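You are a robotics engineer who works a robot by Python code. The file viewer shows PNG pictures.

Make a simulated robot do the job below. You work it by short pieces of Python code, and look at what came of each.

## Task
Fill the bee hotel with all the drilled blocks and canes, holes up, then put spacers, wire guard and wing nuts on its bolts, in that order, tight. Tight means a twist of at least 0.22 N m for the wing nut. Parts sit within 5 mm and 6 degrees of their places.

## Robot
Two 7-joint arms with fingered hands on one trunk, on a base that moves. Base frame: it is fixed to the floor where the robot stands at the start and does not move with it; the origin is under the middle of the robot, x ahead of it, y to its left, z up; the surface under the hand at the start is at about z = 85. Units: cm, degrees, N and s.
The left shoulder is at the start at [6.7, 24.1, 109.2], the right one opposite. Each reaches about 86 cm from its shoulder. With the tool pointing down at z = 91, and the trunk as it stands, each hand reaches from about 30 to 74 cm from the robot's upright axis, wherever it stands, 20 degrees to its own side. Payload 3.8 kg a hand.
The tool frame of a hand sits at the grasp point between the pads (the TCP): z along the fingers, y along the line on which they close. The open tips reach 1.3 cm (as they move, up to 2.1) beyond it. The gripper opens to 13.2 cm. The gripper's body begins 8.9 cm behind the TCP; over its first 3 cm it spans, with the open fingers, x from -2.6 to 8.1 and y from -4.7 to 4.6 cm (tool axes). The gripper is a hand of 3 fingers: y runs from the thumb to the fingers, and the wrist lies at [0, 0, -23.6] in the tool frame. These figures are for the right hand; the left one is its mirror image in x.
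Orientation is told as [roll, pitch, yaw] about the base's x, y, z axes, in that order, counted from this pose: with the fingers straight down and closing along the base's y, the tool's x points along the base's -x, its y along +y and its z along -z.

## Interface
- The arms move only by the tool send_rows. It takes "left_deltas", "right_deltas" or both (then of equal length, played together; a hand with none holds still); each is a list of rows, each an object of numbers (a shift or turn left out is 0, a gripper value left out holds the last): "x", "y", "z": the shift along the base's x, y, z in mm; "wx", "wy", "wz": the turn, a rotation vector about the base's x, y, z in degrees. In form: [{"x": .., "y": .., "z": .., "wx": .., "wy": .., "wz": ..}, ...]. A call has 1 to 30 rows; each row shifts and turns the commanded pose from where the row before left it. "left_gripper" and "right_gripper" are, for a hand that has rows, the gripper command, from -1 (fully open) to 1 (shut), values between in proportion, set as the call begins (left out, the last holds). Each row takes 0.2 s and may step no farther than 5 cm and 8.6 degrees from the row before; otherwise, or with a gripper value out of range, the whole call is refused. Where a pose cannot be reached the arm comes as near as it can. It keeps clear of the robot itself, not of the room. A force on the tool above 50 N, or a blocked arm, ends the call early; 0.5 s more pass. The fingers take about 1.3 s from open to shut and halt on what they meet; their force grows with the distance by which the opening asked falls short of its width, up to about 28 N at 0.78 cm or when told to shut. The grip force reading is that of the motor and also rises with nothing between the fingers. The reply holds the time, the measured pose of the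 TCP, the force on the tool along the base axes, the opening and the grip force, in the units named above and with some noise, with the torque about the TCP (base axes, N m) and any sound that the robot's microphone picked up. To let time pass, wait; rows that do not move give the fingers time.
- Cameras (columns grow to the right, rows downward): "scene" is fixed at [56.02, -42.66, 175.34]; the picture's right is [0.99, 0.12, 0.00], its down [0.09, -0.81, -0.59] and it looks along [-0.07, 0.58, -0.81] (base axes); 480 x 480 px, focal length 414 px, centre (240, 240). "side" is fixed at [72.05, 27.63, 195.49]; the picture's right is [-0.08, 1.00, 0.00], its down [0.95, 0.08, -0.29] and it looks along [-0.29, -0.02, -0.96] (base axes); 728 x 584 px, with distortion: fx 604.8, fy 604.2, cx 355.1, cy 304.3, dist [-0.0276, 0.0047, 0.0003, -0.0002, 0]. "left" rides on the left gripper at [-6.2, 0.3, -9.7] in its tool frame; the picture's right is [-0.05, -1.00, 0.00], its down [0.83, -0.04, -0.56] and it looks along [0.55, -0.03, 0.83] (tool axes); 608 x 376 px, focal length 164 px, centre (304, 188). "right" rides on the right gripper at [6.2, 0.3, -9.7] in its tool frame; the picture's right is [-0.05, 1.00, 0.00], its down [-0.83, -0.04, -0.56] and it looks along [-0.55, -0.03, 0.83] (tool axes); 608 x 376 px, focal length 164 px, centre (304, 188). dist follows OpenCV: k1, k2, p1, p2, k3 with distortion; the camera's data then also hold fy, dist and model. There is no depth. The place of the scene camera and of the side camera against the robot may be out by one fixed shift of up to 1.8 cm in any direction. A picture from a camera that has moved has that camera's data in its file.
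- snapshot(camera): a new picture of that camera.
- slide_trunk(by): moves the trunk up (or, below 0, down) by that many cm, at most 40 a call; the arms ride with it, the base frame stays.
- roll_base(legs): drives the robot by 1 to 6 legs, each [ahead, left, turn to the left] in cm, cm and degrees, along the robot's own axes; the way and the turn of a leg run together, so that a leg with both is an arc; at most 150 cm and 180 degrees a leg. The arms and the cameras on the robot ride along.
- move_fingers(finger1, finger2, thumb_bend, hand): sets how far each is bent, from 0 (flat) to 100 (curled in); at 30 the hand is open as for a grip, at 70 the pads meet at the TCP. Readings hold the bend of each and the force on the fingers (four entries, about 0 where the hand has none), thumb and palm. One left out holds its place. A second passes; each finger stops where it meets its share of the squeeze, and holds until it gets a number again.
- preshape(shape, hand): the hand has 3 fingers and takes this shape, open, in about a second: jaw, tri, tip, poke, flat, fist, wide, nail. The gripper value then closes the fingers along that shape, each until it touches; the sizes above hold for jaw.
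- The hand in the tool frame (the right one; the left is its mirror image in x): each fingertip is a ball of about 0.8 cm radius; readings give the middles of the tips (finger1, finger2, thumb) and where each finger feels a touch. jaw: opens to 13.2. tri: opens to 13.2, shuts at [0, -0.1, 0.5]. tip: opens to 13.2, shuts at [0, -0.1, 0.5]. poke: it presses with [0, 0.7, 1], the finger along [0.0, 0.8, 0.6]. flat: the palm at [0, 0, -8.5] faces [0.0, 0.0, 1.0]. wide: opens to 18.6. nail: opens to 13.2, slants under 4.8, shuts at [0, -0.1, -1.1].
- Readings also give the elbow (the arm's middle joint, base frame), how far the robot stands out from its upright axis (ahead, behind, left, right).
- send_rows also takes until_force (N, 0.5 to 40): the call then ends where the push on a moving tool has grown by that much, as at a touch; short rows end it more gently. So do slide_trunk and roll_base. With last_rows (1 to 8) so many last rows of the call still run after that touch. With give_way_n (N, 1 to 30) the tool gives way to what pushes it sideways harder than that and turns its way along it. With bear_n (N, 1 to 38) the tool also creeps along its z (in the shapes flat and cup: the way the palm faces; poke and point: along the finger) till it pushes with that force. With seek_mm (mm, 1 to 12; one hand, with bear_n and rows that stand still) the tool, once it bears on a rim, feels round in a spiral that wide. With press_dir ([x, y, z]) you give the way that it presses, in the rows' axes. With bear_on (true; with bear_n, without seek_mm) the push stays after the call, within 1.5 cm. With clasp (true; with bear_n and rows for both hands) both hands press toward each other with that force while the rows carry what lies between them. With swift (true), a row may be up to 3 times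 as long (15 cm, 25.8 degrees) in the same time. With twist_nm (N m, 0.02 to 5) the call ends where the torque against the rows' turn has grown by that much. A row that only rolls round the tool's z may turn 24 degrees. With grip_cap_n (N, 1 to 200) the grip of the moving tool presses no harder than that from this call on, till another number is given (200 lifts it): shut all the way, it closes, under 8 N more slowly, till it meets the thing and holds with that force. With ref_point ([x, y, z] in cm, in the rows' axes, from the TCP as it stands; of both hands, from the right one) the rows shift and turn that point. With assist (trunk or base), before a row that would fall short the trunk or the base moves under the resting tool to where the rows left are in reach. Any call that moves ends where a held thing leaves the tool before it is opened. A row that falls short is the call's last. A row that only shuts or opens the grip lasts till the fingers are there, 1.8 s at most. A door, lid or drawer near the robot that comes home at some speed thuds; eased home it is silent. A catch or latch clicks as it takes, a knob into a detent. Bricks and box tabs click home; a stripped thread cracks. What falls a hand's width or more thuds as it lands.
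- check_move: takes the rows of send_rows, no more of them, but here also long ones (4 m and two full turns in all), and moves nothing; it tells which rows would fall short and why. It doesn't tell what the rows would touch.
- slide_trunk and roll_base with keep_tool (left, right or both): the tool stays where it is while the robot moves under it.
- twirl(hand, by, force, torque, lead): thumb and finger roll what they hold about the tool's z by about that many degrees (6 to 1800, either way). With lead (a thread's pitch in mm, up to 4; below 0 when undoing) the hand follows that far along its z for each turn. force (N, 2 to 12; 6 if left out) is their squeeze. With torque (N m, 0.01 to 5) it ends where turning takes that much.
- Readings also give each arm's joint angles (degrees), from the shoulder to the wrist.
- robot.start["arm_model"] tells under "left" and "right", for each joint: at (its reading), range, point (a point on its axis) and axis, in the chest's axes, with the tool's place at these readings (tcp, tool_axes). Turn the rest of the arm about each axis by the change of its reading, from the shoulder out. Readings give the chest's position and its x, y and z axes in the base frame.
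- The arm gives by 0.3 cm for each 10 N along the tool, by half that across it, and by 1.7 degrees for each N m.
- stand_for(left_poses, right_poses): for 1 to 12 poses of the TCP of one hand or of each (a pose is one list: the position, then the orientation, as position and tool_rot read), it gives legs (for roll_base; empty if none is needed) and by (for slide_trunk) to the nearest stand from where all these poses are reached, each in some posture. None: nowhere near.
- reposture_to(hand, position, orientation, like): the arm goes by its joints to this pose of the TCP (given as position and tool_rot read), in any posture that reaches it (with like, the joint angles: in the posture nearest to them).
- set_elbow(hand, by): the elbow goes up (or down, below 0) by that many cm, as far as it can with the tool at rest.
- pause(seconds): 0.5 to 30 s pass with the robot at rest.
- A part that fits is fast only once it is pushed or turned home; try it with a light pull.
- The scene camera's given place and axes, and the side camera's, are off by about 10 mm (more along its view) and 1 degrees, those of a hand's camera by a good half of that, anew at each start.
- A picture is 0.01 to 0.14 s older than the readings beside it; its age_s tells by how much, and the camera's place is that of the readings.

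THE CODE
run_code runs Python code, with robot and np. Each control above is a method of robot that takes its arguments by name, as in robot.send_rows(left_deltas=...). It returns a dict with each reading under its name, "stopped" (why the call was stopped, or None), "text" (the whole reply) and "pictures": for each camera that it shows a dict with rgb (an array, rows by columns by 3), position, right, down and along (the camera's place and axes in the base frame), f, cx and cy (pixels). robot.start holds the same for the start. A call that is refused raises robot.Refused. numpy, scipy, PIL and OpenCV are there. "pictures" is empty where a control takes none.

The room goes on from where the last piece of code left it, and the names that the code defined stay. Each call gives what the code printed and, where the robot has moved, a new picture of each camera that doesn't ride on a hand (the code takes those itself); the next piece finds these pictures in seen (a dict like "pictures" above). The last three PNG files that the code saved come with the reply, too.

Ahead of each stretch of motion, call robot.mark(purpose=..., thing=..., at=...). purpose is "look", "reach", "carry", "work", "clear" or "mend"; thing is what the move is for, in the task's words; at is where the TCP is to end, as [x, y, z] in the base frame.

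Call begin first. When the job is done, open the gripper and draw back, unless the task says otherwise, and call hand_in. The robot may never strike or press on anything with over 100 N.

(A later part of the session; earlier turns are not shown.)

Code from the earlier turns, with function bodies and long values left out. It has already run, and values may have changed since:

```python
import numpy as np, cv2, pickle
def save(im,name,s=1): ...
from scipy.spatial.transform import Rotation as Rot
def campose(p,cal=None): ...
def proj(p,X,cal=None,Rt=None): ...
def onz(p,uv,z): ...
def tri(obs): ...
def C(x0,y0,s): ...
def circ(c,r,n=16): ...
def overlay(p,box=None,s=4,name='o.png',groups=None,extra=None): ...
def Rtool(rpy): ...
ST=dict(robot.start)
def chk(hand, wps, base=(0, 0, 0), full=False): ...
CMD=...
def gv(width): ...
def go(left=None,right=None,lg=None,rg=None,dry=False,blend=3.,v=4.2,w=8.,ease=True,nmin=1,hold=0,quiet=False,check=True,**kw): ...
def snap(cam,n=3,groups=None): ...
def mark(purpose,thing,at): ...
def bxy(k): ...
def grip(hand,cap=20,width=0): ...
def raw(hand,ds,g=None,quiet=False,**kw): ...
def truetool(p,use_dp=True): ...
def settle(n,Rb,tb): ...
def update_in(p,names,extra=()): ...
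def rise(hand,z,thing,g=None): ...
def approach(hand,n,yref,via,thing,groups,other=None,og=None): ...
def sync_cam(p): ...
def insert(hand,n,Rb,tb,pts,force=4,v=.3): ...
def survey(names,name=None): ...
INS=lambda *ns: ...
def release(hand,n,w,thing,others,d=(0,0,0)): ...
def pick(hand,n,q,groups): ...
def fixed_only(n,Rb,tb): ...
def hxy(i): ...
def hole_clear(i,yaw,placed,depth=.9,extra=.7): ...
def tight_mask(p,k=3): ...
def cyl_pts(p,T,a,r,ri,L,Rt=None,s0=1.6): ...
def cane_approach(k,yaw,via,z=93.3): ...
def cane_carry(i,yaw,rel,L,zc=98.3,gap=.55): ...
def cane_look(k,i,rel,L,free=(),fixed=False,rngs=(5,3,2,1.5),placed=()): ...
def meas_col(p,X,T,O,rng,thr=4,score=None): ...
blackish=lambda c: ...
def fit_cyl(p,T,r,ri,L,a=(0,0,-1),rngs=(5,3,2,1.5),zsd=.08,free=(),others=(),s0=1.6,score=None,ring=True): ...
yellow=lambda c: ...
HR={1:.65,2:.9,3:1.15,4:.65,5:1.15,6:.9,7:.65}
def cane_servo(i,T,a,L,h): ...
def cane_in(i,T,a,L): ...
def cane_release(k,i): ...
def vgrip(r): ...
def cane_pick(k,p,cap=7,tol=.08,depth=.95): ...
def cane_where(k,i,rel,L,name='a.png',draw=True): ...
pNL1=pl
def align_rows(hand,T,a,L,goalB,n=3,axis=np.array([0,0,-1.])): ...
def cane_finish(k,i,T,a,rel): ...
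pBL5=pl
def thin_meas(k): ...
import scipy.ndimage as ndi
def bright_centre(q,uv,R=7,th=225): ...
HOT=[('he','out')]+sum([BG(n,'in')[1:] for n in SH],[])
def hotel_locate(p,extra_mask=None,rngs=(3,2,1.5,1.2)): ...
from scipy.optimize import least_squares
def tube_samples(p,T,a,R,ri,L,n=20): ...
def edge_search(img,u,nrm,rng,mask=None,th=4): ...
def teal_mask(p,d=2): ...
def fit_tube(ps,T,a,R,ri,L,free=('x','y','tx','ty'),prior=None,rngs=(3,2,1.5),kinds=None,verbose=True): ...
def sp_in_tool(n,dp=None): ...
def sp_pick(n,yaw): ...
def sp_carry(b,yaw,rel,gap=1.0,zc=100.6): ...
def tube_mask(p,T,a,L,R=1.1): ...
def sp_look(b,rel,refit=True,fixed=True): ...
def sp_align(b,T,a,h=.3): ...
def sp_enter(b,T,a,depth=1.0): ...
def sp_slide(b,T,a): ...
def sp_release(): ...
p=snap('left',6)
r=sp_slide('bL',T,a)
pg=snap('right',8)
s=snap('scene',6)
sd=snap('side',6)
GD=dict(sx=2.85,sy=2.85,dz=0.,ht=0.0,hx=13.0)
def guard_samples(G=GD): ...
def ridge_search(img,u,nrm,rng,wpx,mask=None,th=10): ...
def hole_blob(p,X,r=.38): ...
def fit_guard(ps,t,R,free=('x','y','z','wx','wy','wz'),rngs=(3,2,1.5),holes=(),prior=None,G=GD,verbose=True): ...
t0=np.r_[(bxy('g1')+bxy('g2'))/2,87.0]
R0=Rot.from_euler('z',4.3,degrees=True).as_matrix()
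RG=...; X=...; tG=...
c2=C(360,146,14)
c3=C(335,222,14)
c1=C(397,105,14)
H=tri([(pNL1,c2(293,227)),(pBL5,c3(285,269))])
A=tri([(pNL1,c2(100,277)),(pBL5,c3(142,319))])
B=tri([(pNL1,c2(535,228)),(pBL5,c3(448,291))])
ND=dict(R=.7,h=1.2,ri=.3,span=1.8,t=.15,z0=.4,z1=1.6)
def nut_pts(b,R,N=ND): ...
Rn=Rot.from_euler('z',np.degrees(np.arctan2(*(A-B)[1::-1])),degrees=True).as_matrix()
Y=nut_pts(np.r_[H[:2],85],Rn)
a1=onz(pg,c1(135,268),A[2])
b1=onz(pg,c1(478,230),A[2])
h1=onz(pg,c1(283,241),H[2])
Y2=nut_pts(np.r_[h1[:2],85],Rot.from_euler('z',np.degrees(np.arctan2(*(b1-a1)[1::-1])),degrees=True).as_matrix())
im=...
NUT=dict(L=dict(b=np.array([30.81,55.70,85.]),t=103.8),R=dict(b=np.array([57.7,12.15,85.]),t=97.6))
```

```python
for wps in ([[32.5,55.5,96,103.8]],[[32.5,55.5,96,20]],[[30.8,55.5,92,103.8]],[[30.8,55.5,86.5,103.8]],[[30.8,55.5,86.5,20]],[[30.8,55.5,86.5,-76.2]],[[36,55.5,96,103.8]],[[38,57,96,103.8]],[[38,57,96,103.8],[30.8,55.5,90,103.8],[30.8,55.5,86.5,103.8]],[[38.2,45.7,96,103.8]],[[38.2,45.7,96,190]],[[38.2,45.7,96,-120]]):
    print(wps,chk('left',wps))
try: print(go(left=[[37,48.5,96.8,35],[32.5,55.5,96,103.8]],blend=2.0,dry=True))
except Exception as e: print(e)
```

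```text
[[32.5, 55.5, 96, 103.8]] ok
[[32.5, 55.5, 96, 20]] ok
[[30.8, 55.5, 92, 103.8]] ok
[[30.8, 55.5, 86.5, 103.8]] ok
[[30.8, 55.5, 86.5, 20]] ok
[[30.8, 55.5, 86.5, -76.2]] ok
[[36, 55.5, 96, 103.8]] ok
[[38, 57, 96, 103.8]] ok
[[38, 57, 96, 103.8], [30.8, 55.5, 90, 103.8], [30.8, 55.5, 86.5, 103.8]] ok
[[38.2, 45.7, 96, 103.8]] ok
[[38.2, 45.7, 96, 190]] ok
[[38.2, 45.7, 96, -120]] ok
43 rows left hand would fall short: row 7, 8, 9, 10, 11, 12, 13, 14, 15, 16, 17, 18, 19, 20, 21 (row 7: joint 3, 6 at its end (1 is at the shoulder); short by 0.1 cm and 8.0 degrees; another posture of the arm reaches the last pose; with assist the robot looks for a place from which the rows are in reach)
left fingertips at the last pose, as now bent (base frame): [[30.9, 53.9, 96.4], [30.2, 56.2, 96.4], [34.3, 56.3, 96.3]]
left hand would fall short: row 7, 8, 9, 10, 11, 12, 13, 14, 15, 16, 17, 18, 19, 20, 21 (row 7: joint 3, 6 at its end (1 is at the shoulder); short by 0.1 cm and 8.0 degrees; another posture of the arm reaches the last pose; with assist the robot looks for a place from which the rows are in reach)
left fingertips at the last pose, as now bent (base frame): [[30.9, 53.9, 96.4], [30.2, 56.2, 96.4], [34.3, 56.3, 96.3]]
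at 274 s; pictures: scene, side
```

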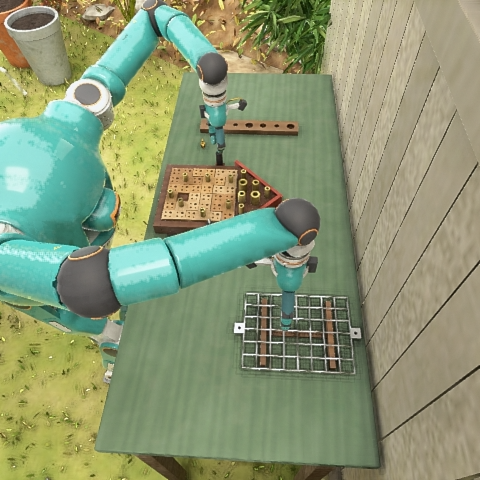

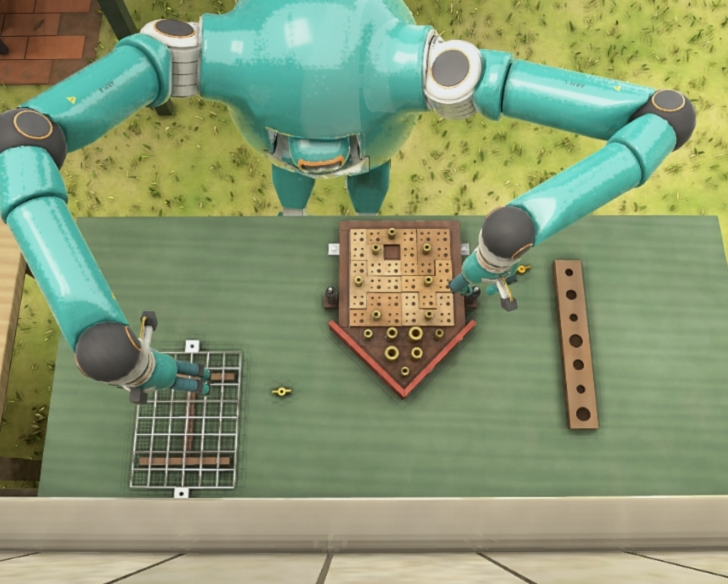

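```python
for wps in ([[32.5,55.5,96,103.8]],[[37,48.5,96.8,35]],[[37,48.5,96.8,35],[32.5,55.5,96,60]],[[37,48.5,96.8,35],[32.5,55.5,96,88]]):
    try: x=go(left=wps,blend=2.0,dry=True)
    except Exception as e: print(e)
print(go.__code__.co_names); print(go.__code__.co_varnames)
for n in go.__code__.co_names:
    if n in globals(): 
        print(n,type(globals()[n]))
```

```text
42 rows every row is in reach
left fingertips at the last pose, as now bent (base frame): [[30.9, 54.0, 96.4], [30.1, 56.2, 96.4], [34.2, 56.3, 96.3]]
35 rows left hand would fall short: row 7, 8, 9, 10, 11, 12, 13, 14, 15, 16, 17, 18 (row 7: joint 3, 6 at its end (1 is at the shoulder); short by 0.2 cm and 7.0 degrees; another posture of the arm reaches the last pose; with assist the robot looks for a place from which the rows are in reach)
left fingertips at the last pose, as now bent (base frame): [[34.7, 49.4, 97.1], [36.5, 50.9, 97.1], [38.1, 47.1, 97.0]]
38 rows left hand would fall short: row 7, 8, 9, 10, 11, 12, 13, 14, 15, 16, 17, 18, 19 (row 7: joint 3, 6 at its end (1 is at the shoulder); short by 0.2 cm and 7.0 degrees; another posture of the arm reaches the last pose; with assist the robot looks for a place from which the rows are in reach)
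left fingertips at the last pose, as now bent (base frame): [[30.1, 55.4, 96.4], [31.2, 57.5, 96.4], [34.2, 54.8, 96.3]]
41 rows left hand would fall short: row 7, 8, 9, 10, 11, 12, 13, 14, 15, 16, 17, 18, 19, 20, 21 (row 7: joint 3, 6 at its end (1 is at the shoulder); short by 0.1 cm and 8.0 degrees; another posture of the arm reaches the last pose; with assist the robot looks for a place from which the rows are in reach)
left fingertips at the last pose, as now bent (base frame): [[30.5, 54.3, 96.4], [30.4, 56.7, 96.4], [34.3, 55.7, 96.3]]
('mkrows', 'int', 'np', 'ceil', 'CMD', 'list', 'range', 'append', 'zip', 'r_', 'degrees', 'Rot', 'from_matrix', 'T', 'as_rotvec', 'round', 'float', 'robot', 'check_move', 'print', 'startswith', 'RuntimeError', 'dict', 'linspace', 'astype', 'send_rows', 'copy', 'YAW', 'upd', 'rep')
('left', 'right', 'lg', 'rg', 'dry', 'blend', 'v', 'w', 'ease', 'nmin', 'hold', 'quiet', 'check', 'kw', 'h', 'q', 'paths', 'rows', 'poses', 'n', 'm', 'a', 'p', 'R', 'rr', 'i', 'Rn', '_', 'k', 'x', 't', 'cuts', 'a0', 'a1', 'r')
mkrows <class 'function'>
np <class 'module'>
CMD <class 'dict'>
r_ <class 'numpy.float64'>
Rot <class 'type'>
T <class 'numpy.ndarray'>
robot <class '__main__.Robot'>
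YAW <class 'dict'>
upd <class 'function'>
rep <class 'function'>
at 274 s; pictures: scene, side
```

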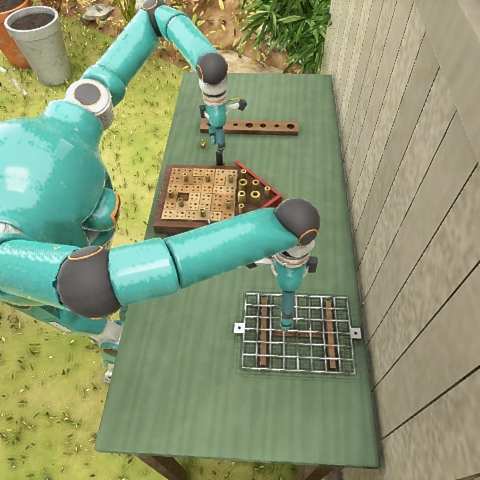

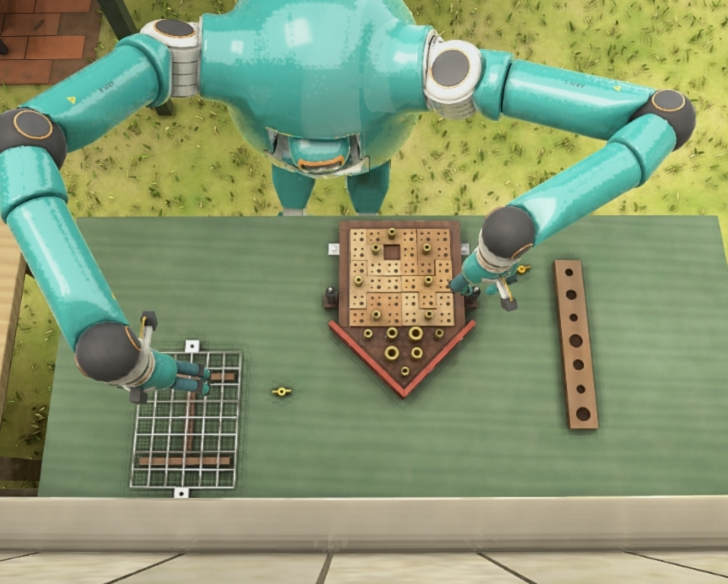

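```python
import types
def gnames(f):
    out=set(); st=[f.__code__]
    while st:
        c=st.pop(); 
        import dis
        out|={i.argval for i in dis.get_instructions(c) if i.opname=='LOAD_GLOBAL'}; st+=[k for k in c.co_consts if isinstance(k,types.CodeType)]
    return out
use={}
for n,f in list(globals().items()):
    if isinstance(f,types.FunctionType) and f.__globals__ is globals():
        for g_ in gnames(f):
            if g_ in globals() and not callable(globals()[g_]) and not isinstance(globals()[g_],types.ModuleType): use.setdefault(g_,[]).append(n)
for k,v in use.items(): print(k,type(globals()[k]).__name__,v[:8])
print(Rtool([0,0,0]))
```

```text
robot Robot ['avg', 'chk', 'go', 'mark', 'grip', 'raw', 'fingers', 'tool_on_x']
CAL dict ['campose', 'fit']
names list ['res']
A0 dict ['res']
cams list ['res']
PT dict ['res']
sols list ['solve']
SH dict ['solve', 'blocal', 'block_mask', 'clear', 'cane_look', 'cane_where']
_bc dict ['blocal']
M dict ['measure', 'fit', 'overlay', 'show', 'target', 'turn', 'bxy', 'blockpts']
DPS list ['fit']
PRI dict ['fit']
SD dict ['fit']
SOL dict ['target']
R0 ndarray ['Rtool', 'curve', 'wp_from', 'look_held']
ST dict ['chk', 'upd', 'snap', 'tool', 'tipsw', 'grip', 'raw', 'fingers']
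YAW dict ['chk', 'upd', 'curve', 'go', 'wp_from', 'carry_to', 'rise', 'pick']
LOG list ['upd']
CMD dict ['upd', 'rep', 'curve', 'mkrows', 'go', 'obj_wp', 'raw', 'descend_to']
MNT dict ['truetool']
LASTDP dict ['look_held', 'sync_cam', 'cane_look', 'cane_where', 'sp_in_tool', 'sp_look']
WHERE dict ['clear', 'settle', 'approach', 'pick']
GR dict ['gpose']
HG list ['update_in', 'cane_approach', 'thin_meas']
HH list ['update_in', 'INS', 'cane_approach']
HR dict ['hole_clear', 'cane_look', 'cane_where', 'hotel_locate']
ZT float ['hole_clear', 'cane_look', 'cane_where', 'hotel_locate']
KR dict ['cane_approach', 'cane_pick', 'cane_look', 'cane_release', 'cane_where', 'thin_meas']
KLEFT list ['cane_approach', 'cane_pick', 'thin_meas']
ZRACK float ['cane_pick', 'thin_meas']
PLACED list ['cane_release', 'cane_where', 'hotel_locate']
LC float ['cane_finish']
pl dict ['thin_meas']
HOT list ['hotel_locate']
LS float ['sp_in_tool', 'sp_carry', 'sp_look', 'sp_align', 'sp_enter', 'sp_slide']
ZS float ['sp_in_tool', 'sp_pick']
RS float ['sp_pick', 'sp_release']
[[ 1.   -0.07  0.  ]
 [ 0.07  1.    0.  ]
 [ 0.    0.    1.  ]]
at 274 s; pictures: none, as the robot has not moved
```

```python
R0=np.diag([-1.,1.,-1.]); print(Rtool([0,0,19.8]).round(2),CMD['left']['R'].round(2))
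wps=[[37,48.5,96.8,35],[32.5,55.5,96,103.8]]
t=go(left=wps,blend=2.0,dry=True); assert t.startswith('every')
r=go(left=wps,lg=gv(2.2),blend=2.0); assert not r['stopped']
p=snap('left',6); hotel_locate(p); pLw=p
X=np.vstack([nut_pts(NUT['L']['b'],Rot.from_euler('z',NUT['L']['t'],degrees=True).as_matrix())]+[np.c_[circ(bxy('bL'),r_)[0],np.full(16,z)] for r_,z in((1,92.1),(.3,93.7))])
overlay(p,(220,100,420,330),5,'a.png',extra=X)
```

```text
[[-0.94 -0.34  0.  ]
 [-0.34  0.94  0.  ]
 [ 0.    0.   -1.  ]] [[-0.94 -0.34  0.  ]
 [-0.34  0.94  0.02]
 [-0.01  0.02 -1.  ]]
13 rows every row is in reach
left fingertips at the last pose, as now bent (base frame): [[30.3, 56.3, 95.4], [30.9, 54.0, 95.4], [34.4, 56.1, 95.5]]
t 276.8 stopped None
  left pos [32.54, 55.59, 95.98] rot [-0.2, 0.0, 103.9] cmd [32.5 55.5 96. ] F [-0.9, -0.3, -0.5] M [-0.01, 0.02, 0.0] w 2.24 g 0.1 ff [0.0, 0.0, 0.1]
  * left joints allow a turn about the tool's z of: [220.0, -130.0]
located dp [ 0.16  0.06  0.06  0.1  -0.12 -0.04] n 194 med 0.08
at 277 s; pictures: scene, side, a.png
```

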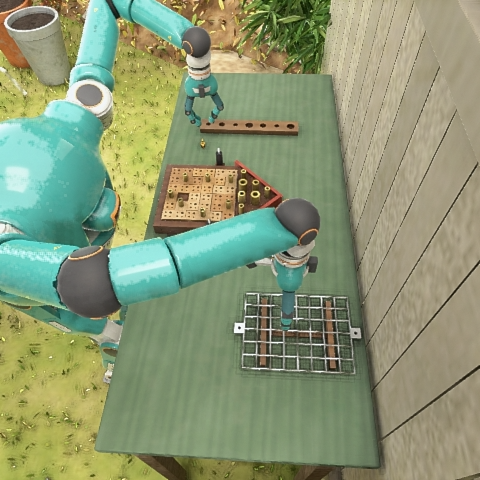

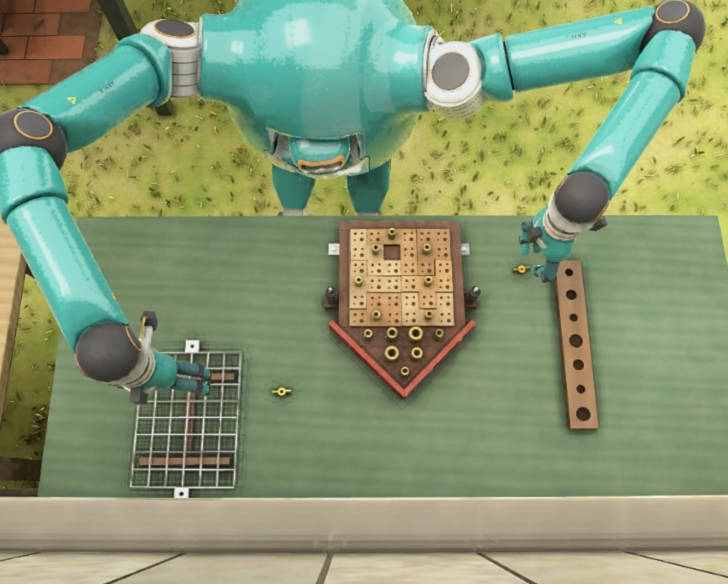

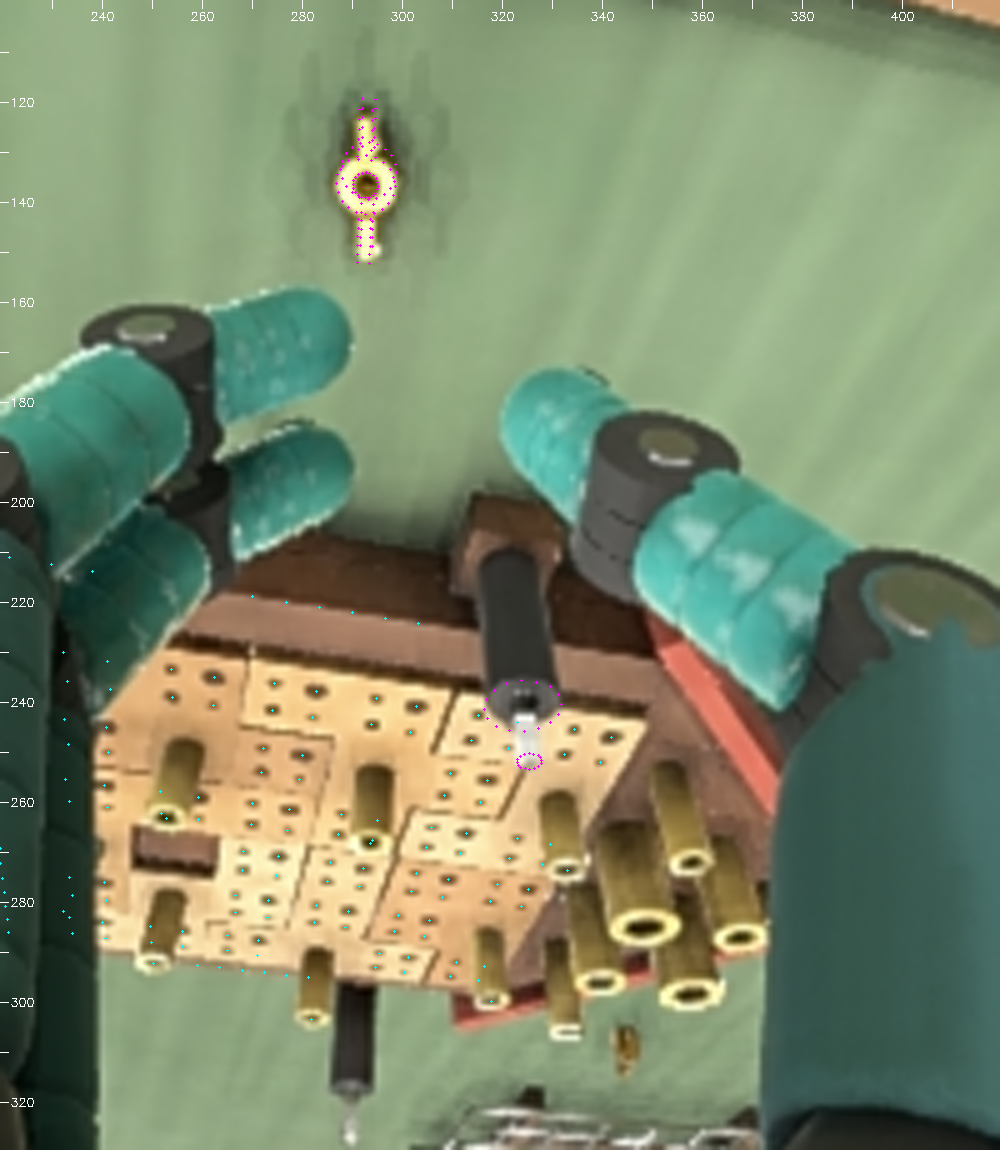

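```python
X=np.vstack([np.c_[circ(hxy(j),HR[j]*.8)[0],np.full(16,91.6)] for j in HR])
s=snap('scene',6); sd=snap('side',6)
im1=overlay(pLw,(318,245,382,312),13,None,[],X); im2=overlay(s,(228,158,284,220),14,None,[],X)
h=min(len(im1),len(im2)); save(np.hstack([im1[:h],im2[:h]]),'a.png')
overlay(sd,(318,212,488,402),6,'b.png',HOT,X)
print(chk('right',[[63.92,-7.22,87,-355.8],[63.92,-7.22,96,-355.8],[52,10,98,-310],[41.96,32.95,96,-265.7],[41.96,32.95,92.3,-265.7]],full=True))
print(ST['right_joint angles'],ST['right_shape'])
```

```text
every row is in reach
right fingertips at the last pose, as now bent (base frame): [[36.2, 31.4, 91.9], [36.0, 33.8, 91.9], [48.1, 33.5, 92.1]]
[140.8, 54.4, -114.4, 70.1, -54.3, 82.8, 120.5] tip
at 277 s; pictures: scene, side, a.png, b.png
```

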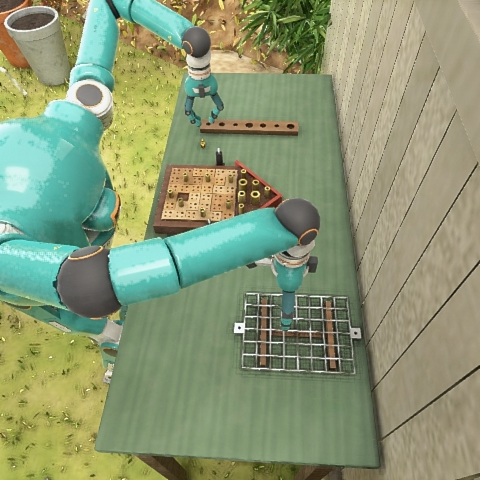

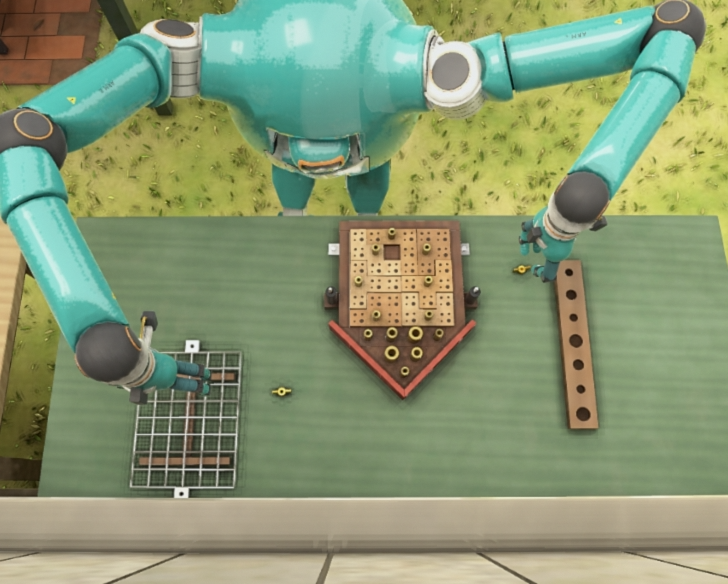

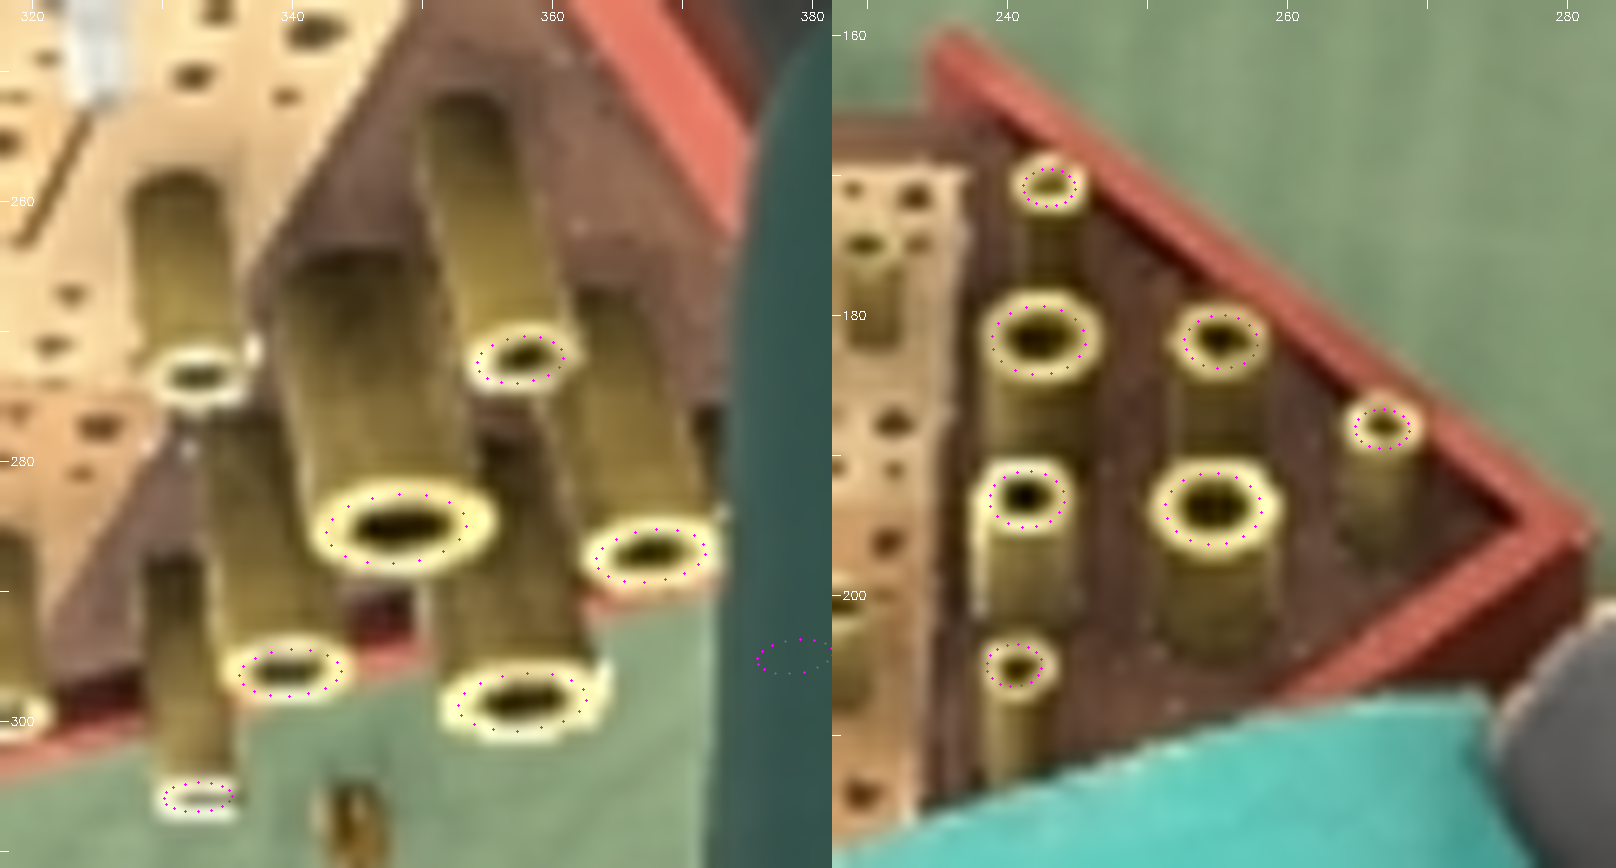

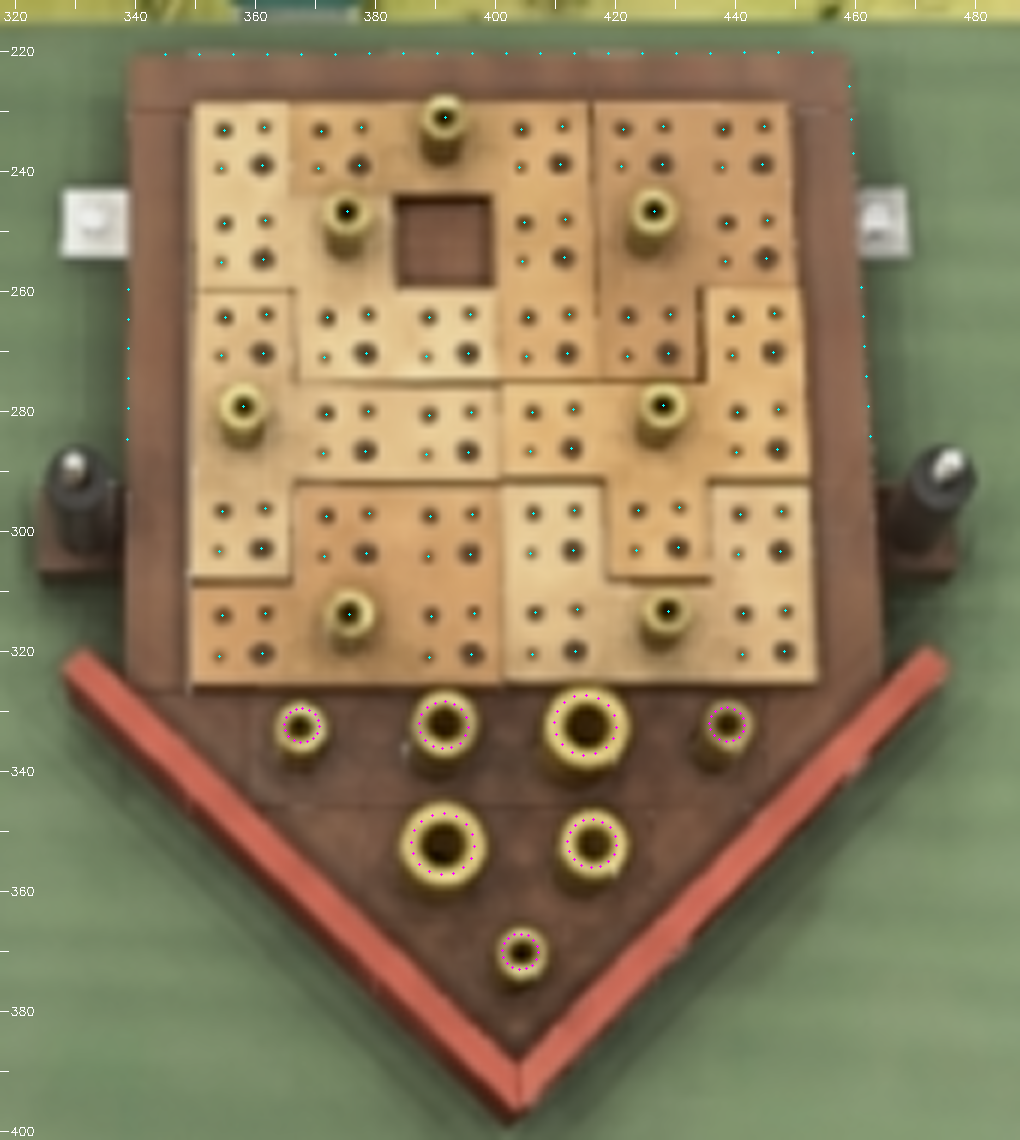

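```python
s=snap('scene',4); sd=snap('side',4); pg=snap('right',6); pg['dp']=np.zeros(6)
for q in(pg,s,sd): q['gmask']=teal_mask(q,3)
tG,RG,G_,X=fit_guard([pg,s,sd],tG,RG,free=('x','y','z','wz'),holes=[(i,k) for i in range(3) for k in range(2)])
gy=Rot.from_matrix(RG).as_euler('xyz',degrees=True)[2]; g=tG+RG@[0,-2.97,0]; mark('reach','wire guard',[g[0],g[1],86.9])
r=go(right=[[g[0],g[1],94,gy-360],[g[0],g[1],89.2,gy-360]],rg=-1,blend=2.5,v=3,grip_cap_n=20); assert not r['stopped']
def guard_in_tool(t,R,free=('x','y','z','wx','wy','wz'),n=8,dp=None,holes=(),rngs=(4,2.5,1.5)):
    q=snap('right',n); q['dp']=np.zeros(6) if dp is None else dp; q['gmask']=teal_mask(q,3)
    t,R,_,X=fit_guard([q],t,R,free=free,holes=holes,rngs=rngs); tt,Rt=truetool(q); rel=(Rt.T@(t-tt),Rt.T@R)
    print('guard in tool',rel[0],'rpy',Rot.from_matrix(R0@rel[1]).as_euler('xyz',degrees=True)); return q,t,R,rel,X
q,t1,R1,relG,X=guard_in_tool(tG,RG)
overlay(q,(100,0,508,300),3,'a.png',[],X); print(ST['right_fingertips'],ST['right_width'])
```

```text
guard [63.71 -4.24 86.84] rpy [0.   0.   4.24] {} n [296, 292, 267] med [0.23, 0.21, 0.2] holes [array([-0.08,  0.7 ]), array([-0.17, -0.35]), array([ 0.1 , -0.09]), array([-0.04, -0.11]), array([0.21, 0.3 ]), array([ 0.01, -0.33])]
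t 278.5 stopped None
  right pos [63.89, -6.97, 88.92] rot [-0.2, 0.0, 4.3] cmd [63.93 -7.2  89.2 ] F [0.6, 0.4, 0.5] M [-0.01, -0.01, 0.02] w 13.16 g 0.0 ff [0.1, 0.0, 0.1]
  * right joints allow a turn about the tool's z of: [70.0, -290.0]
guard [63.76 -4.2  86.8 ] rpy [0.07 0.21 4.42] {} n [235] med [0.17] holes []
guard in tool [-0.1   2.79  2.12] rpy [0.17 0.18 0.24]
[[1.22, 7.39, 0.57], [-1.23, 7.46, 0.46], [0.05, -7.48, 0.45]] 13.16
at 279 s; pictures: scene, side, a.png
```

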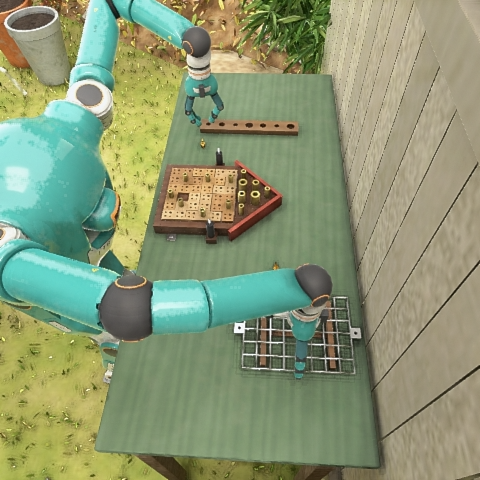

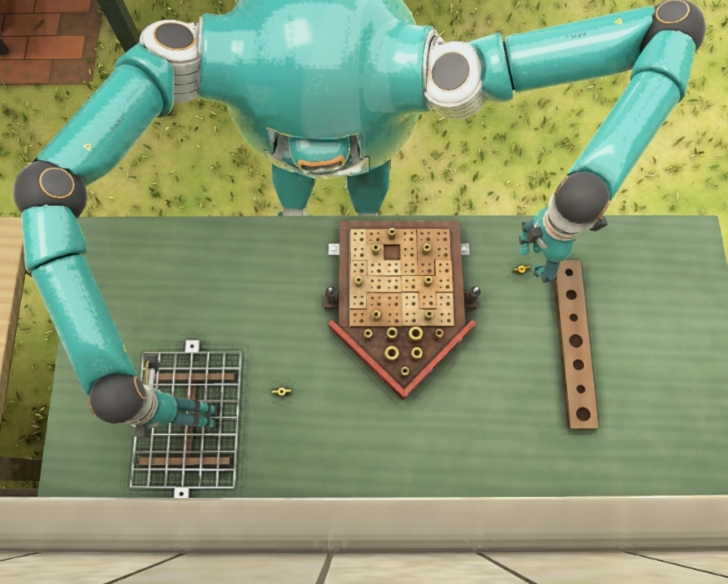

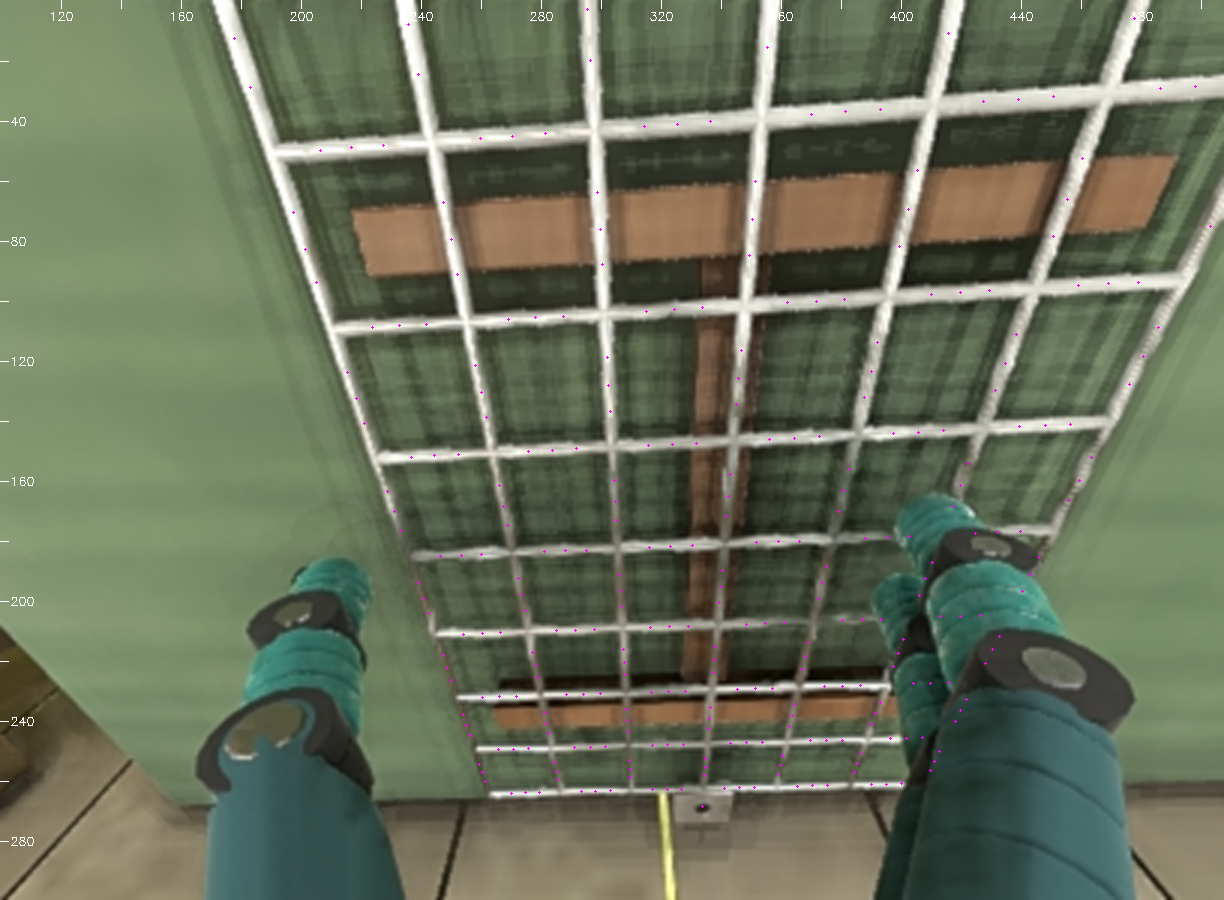

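```python
tt,Rt=truetool(q); d=Rt@(relG[0]-[0,2.97,0.0]); print(d)
r=raw('right',[[d[0]*.7,d[1]*.7,-.25],[d[0]*.3,d[1]*.3,-.3]]+[[0,0,(d[2]+.55)/5]]*5,until_force=2.5)
q,t1,R1,relG,X=guard_in_tool(t1,R1)
overlay(q,(100,0,508,300),3,'a.png',[],X)
```

```text
[ 0.11 -0.17 -2.12]
t 280.3 stopped None
  right pos [64.15, -7.17, 86.99] rot [-0.2, 0.1, 4.1] cmd [64.04 -7.37 87.08] F [-0.7, -0.5, -0.3] M [-0.01, 0.01, -0.02] w 13.16 g 0.1 ff [0.0, 0.0, 0.0]
  * right joints allow a turn about the tool's z of: [70.0, -290.0]
  tips [[1.22, 7.39, 0.57], [-1.23, 7.46, 0.46], [0.05, -7.48, 0.45]] [30.0, 30.0, 30.0] [0.0, 0.0, 0.0, 0.0, 0.1, 0.0]
guard [63.77 -4.16 86.76] rpy [0.05 0.18 4.49] {} n [227] med [0.19] holes []
guard in tool [0.06 2.98 0.22] rpy [0.18 0.23 0.29]
at 280 s; pictures: scene, side, a.png
```

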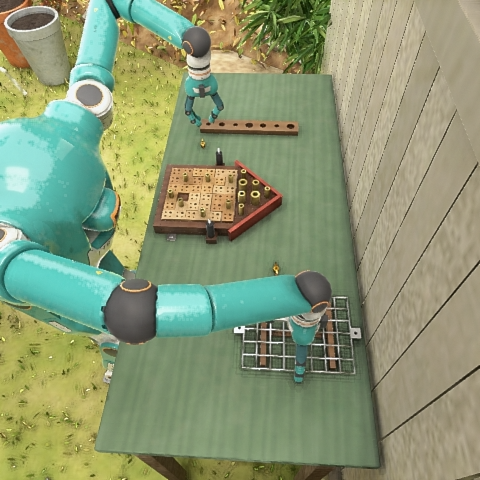

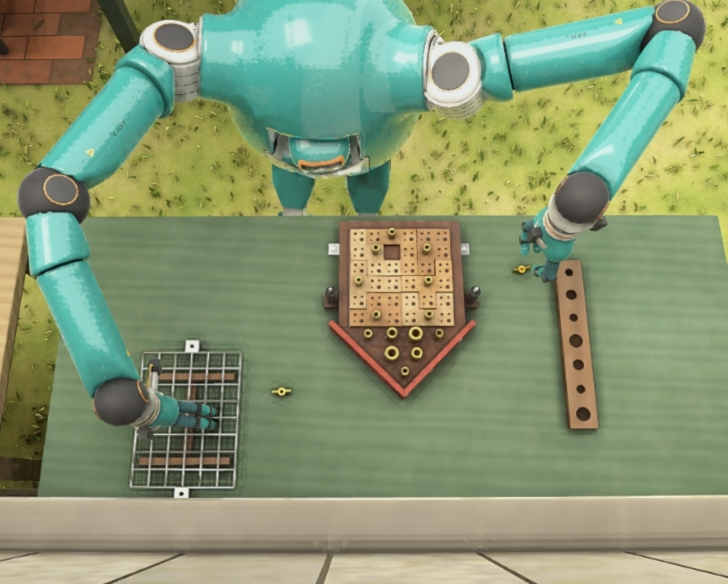

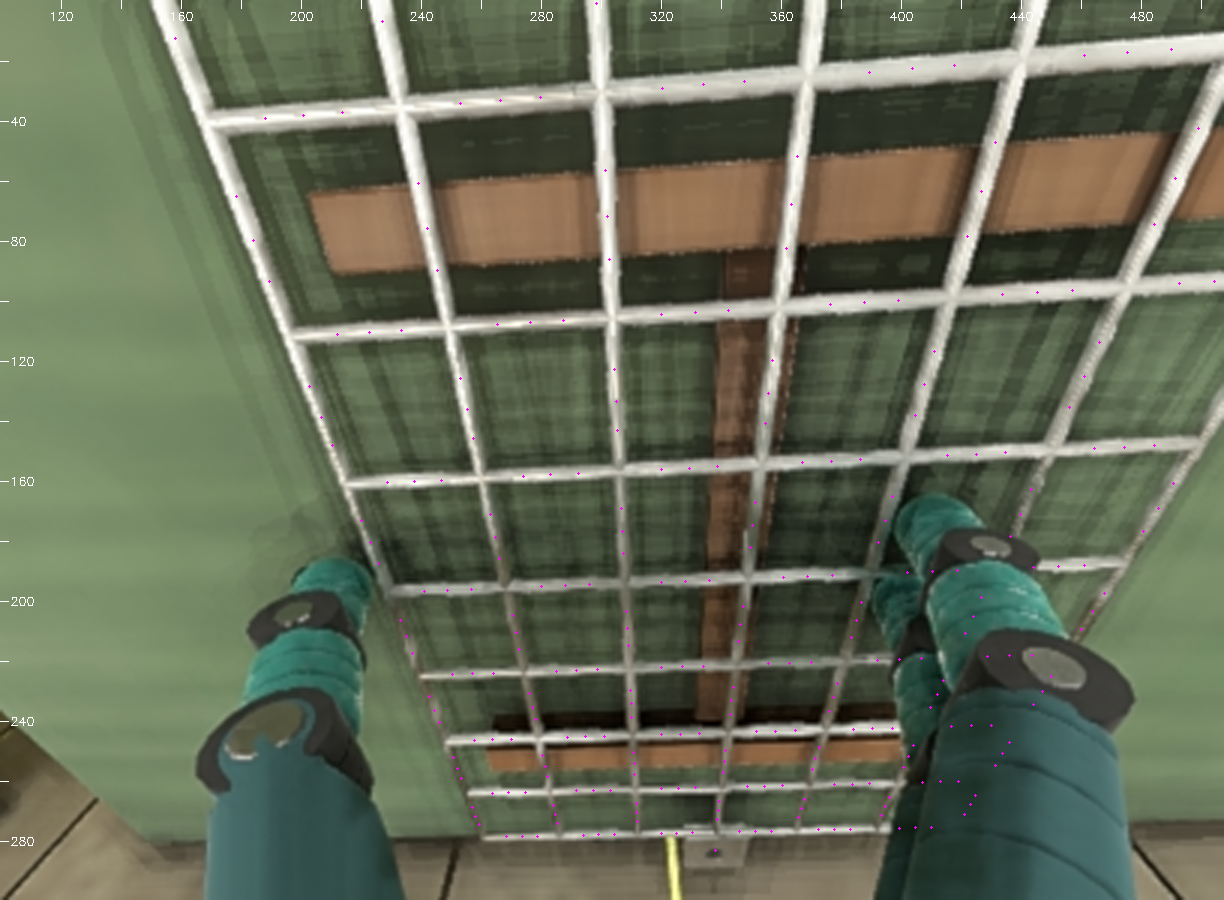

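```python
r=raw('right',[[0,0,-.15],[0,0,-.15]],until_force=2.5,quiet=True); assert not r['stopped']
r=grip('right',20); print(ST['right_finger forces'],ST.get('right_touch'))
q,t1,R1,relG,X=guard_in_tool(t1,R1)
overlay(q,(100,0,508,300),3,'a.png',[],X)
```

```text
t 282.3 stopped None
  right pos [64.04, -7.08, 86.57] rot [-0.4, 0.0, 4.1] cmd [64.04 -7.37 86.78] F [-0.1, 0.3, -0.8] M [-0.09, -0.01, -0.01] w 11.95 g 20.2 ff [10.8, 10.2, 0.1]
  * left_mean force: [-0.32, 0.02, 0.15]
  * right_mean force: [-0.04, 0.34, 0.16]
  * right_touch: [[1.07, 6.15, -0.18], [-1.14, 6.21, -0.14], [0.02, -6.17, -0.08]]
  * right joints allow a turn about the tool's z of: [70.0, -290.0]
  tips [[1.18, 6.59, 0.46], [-1.28, 6.67, 0.64], [0.01, -6.84, 0.47]]
[10.8, 10.2, 0.1, 0.0, 20.6, 0.0] [[1.07, 6.15, -0.18], [-1.14, 6.21, -0.14], [0.02, -6.17, -0.08]]
guard [63.77 -4.18 86.68] rpy [0.1  0.31 4.45] {} n [213] med [0.19] holes []
guard in tool [ 0.06  2.95 -0.14] rpy [0.4  0.26 0.29]
at 282 s; pictures: scene, side, a.png
```

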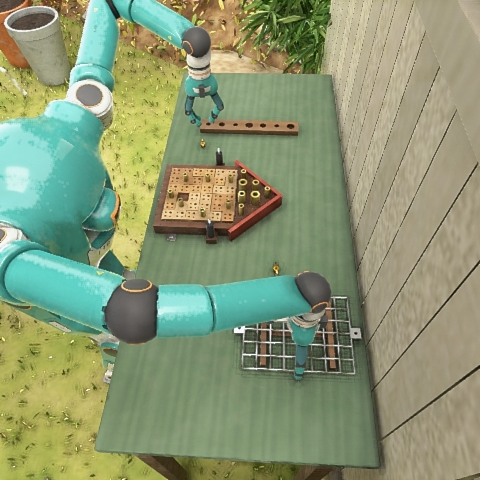

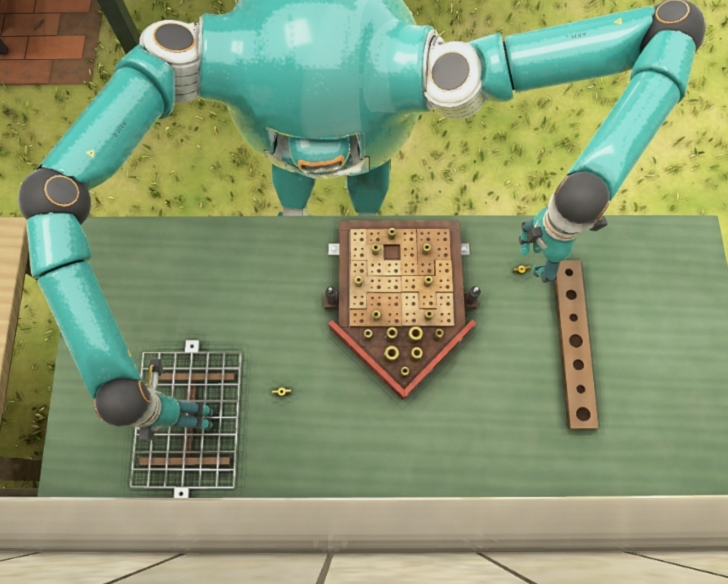

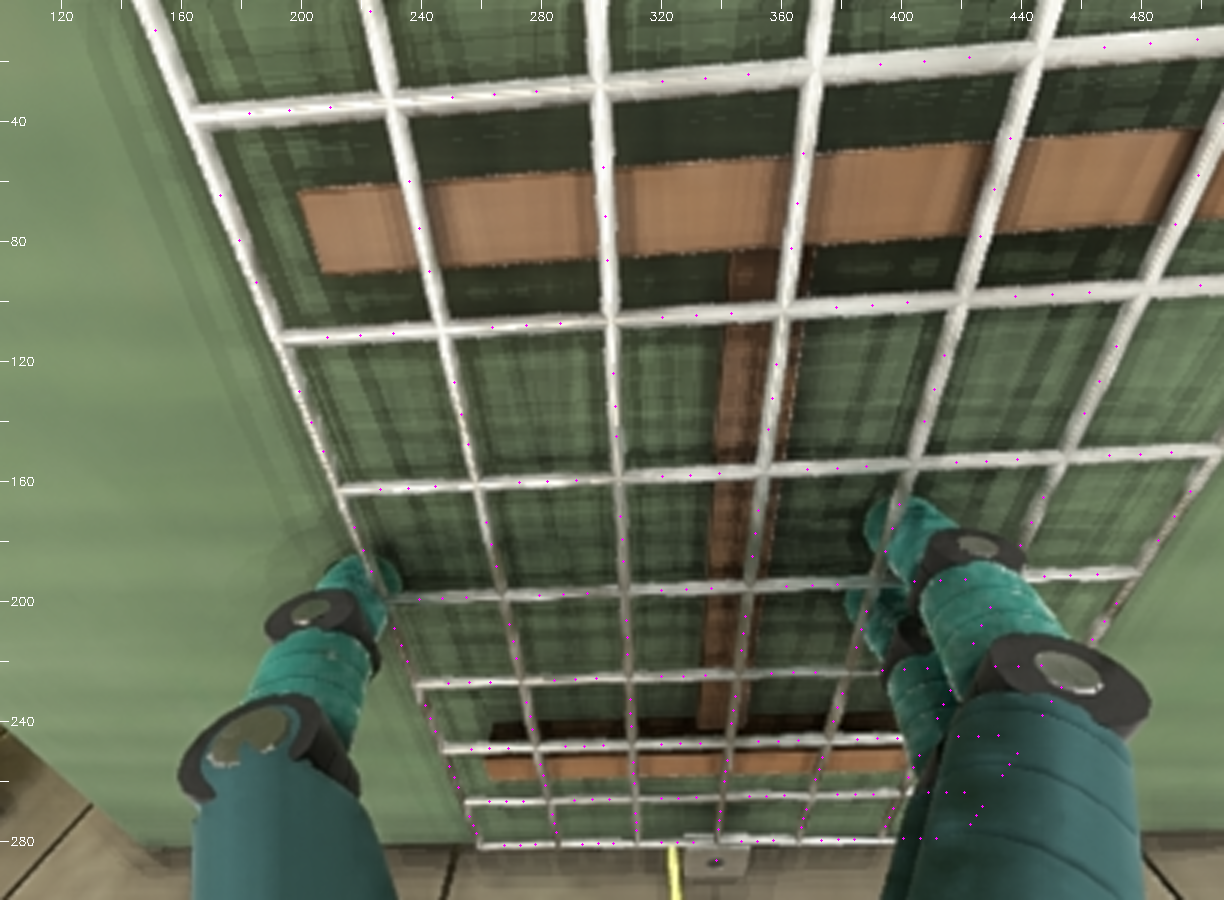

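```python
cG=np.r_[(bxy('bL')+bxy('bR'))/2,0]; yG=np.degrees(np.arctan2(*(bxy('bL')-bxy('bR'))[::-1])); print(cG,yG)
mark('carry','wire guard',[41.9,32.95,92.2])
r=raw('right',[[0,0,.3],[-.05,0,.7],[-.15,0,1.0],[-.2,0,1.0]]); assert not r['stopped']
q,t1,R1,relG,X=guard_in_tool(t1+[-.4,0,3],R1); print(ST['right_force'],ST['right_touch'])
```

```text
[38.94 32.71  0.  ] 94.25658705072765
t 283.5 stopped None
  right pos [63.69, -7.31, 89.61] rot [-0.3, -0.1, 4.0] cmd [63.64 -7.37 89.78] F [0.5, -0.3, -2.3] M [-0.06, -0.01, -0.03] w 11.82 g 19.9 ff [10.7, 10.0, 0.1]
  * right_touch: [[1.15, 6.0, -0.24], [-1.22, 6.15, -0.23], [-0.03, -6.3, -0.09]]
  * right joints allow a turn about the tool's z of: [70.0, -290.0]
  tips [[1.18, 6.59, 0.46], [-1.24, 6.6, 0.55], [-0.01, -6.91, 0.49]] [35.0, 35.0, 34.0] [10.7, 10.0, 0.1, 0.0, 20.7, 0.0]
guard [63.35 -4.41 89.81] rpy [0.11 0.07 4.47] {} n [187] med [0.17] holes []
guard in tool [ 0.07  2.9  -0.15] rpy [0.35 0.21 0.31]
[0.5, -0.3, -2.3] [[1.15, 6.0, -0.24], [-1.22, 6.15, -0.23], [-0.03, -6.3, -0.09]]
at 284 s; pictures: scene, side
```

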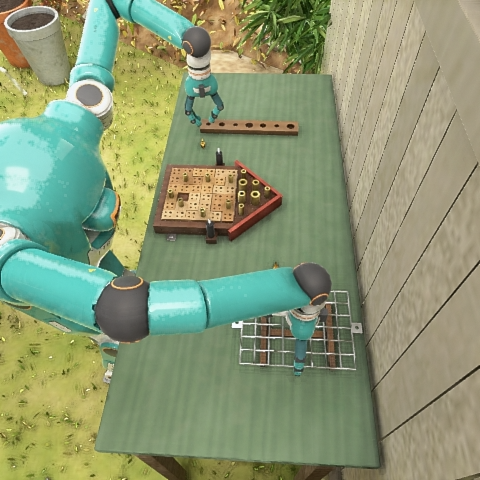

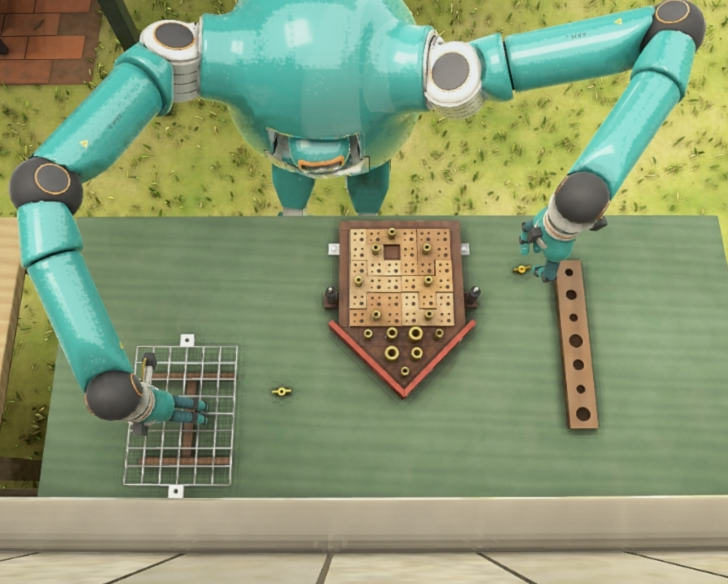

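```python
def tool_for_guard(c,Rg,rel):
    Rt=Rg@rel[1].T; return c-Rt@rel[0],Rt
RgT=Rot.from_euler('z',yG,degrees=True).as_matrix()
pT,RT=tool_for_guard(np.r_[cG[:2],95.0],RgT,relG); e=Rot.from_matrix(RT@R0).as_euler('xyz',degrees=True); print(pT,e)
yw=e[2]-360
wps=[[61.5,-6,95,-355],[53,9,97.3,-315],[pT[0]+.5,pT[1]-2,97.3,yw-2],[*pT[:2],96.3,yw,e[0],e[1]],[*pT,yw,e[0],e[1]]]
t=go(right=wps,dry=True,v=3.6,w=7,blend=3); assert t.startswith('every')
r=go(right=wps,v=3.6,w=7,blend=3); assert not r['stopped']
print(ST['right_finger forces'])
q=snap('right',8); overlay(q,(0,0,608,376),2,'a.png',HOT)
```

```text
[41.83 32.98 94.86] [-0.35 -0.21 93.94]
17 rows every row is in reach
right fingertips at the last pose, as now bent (base frame): [[35.4, 31.4, 94.2], [35.2, 33.8, 94.1], [48.8, 33.6, 94.3]]
t 287.2 stopped None
  right pos [41.75, 33.1, 94.79] rot [-0.4, -0.3, 94.1] cmd [41.83 32.98 94.86] F [-0.2, -0.6, -1.8] M [0.02, -0.06, -0.06] w 11.83 g 20.2 ff [10.7, 10.1, 0.1]
  * right_touch: [[1.08, 6.12, -0.24], [-1.15, 6.11, -0.22], [0.0, -6.36, -0.13]]
  * right joints allow a turn about the tool's z of: [130.0, -250.0]
[10.7, 10.1, 0.1, 0.0, 20.7, 0.1]
at 287 s; pictures: scene, side, a.png
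```

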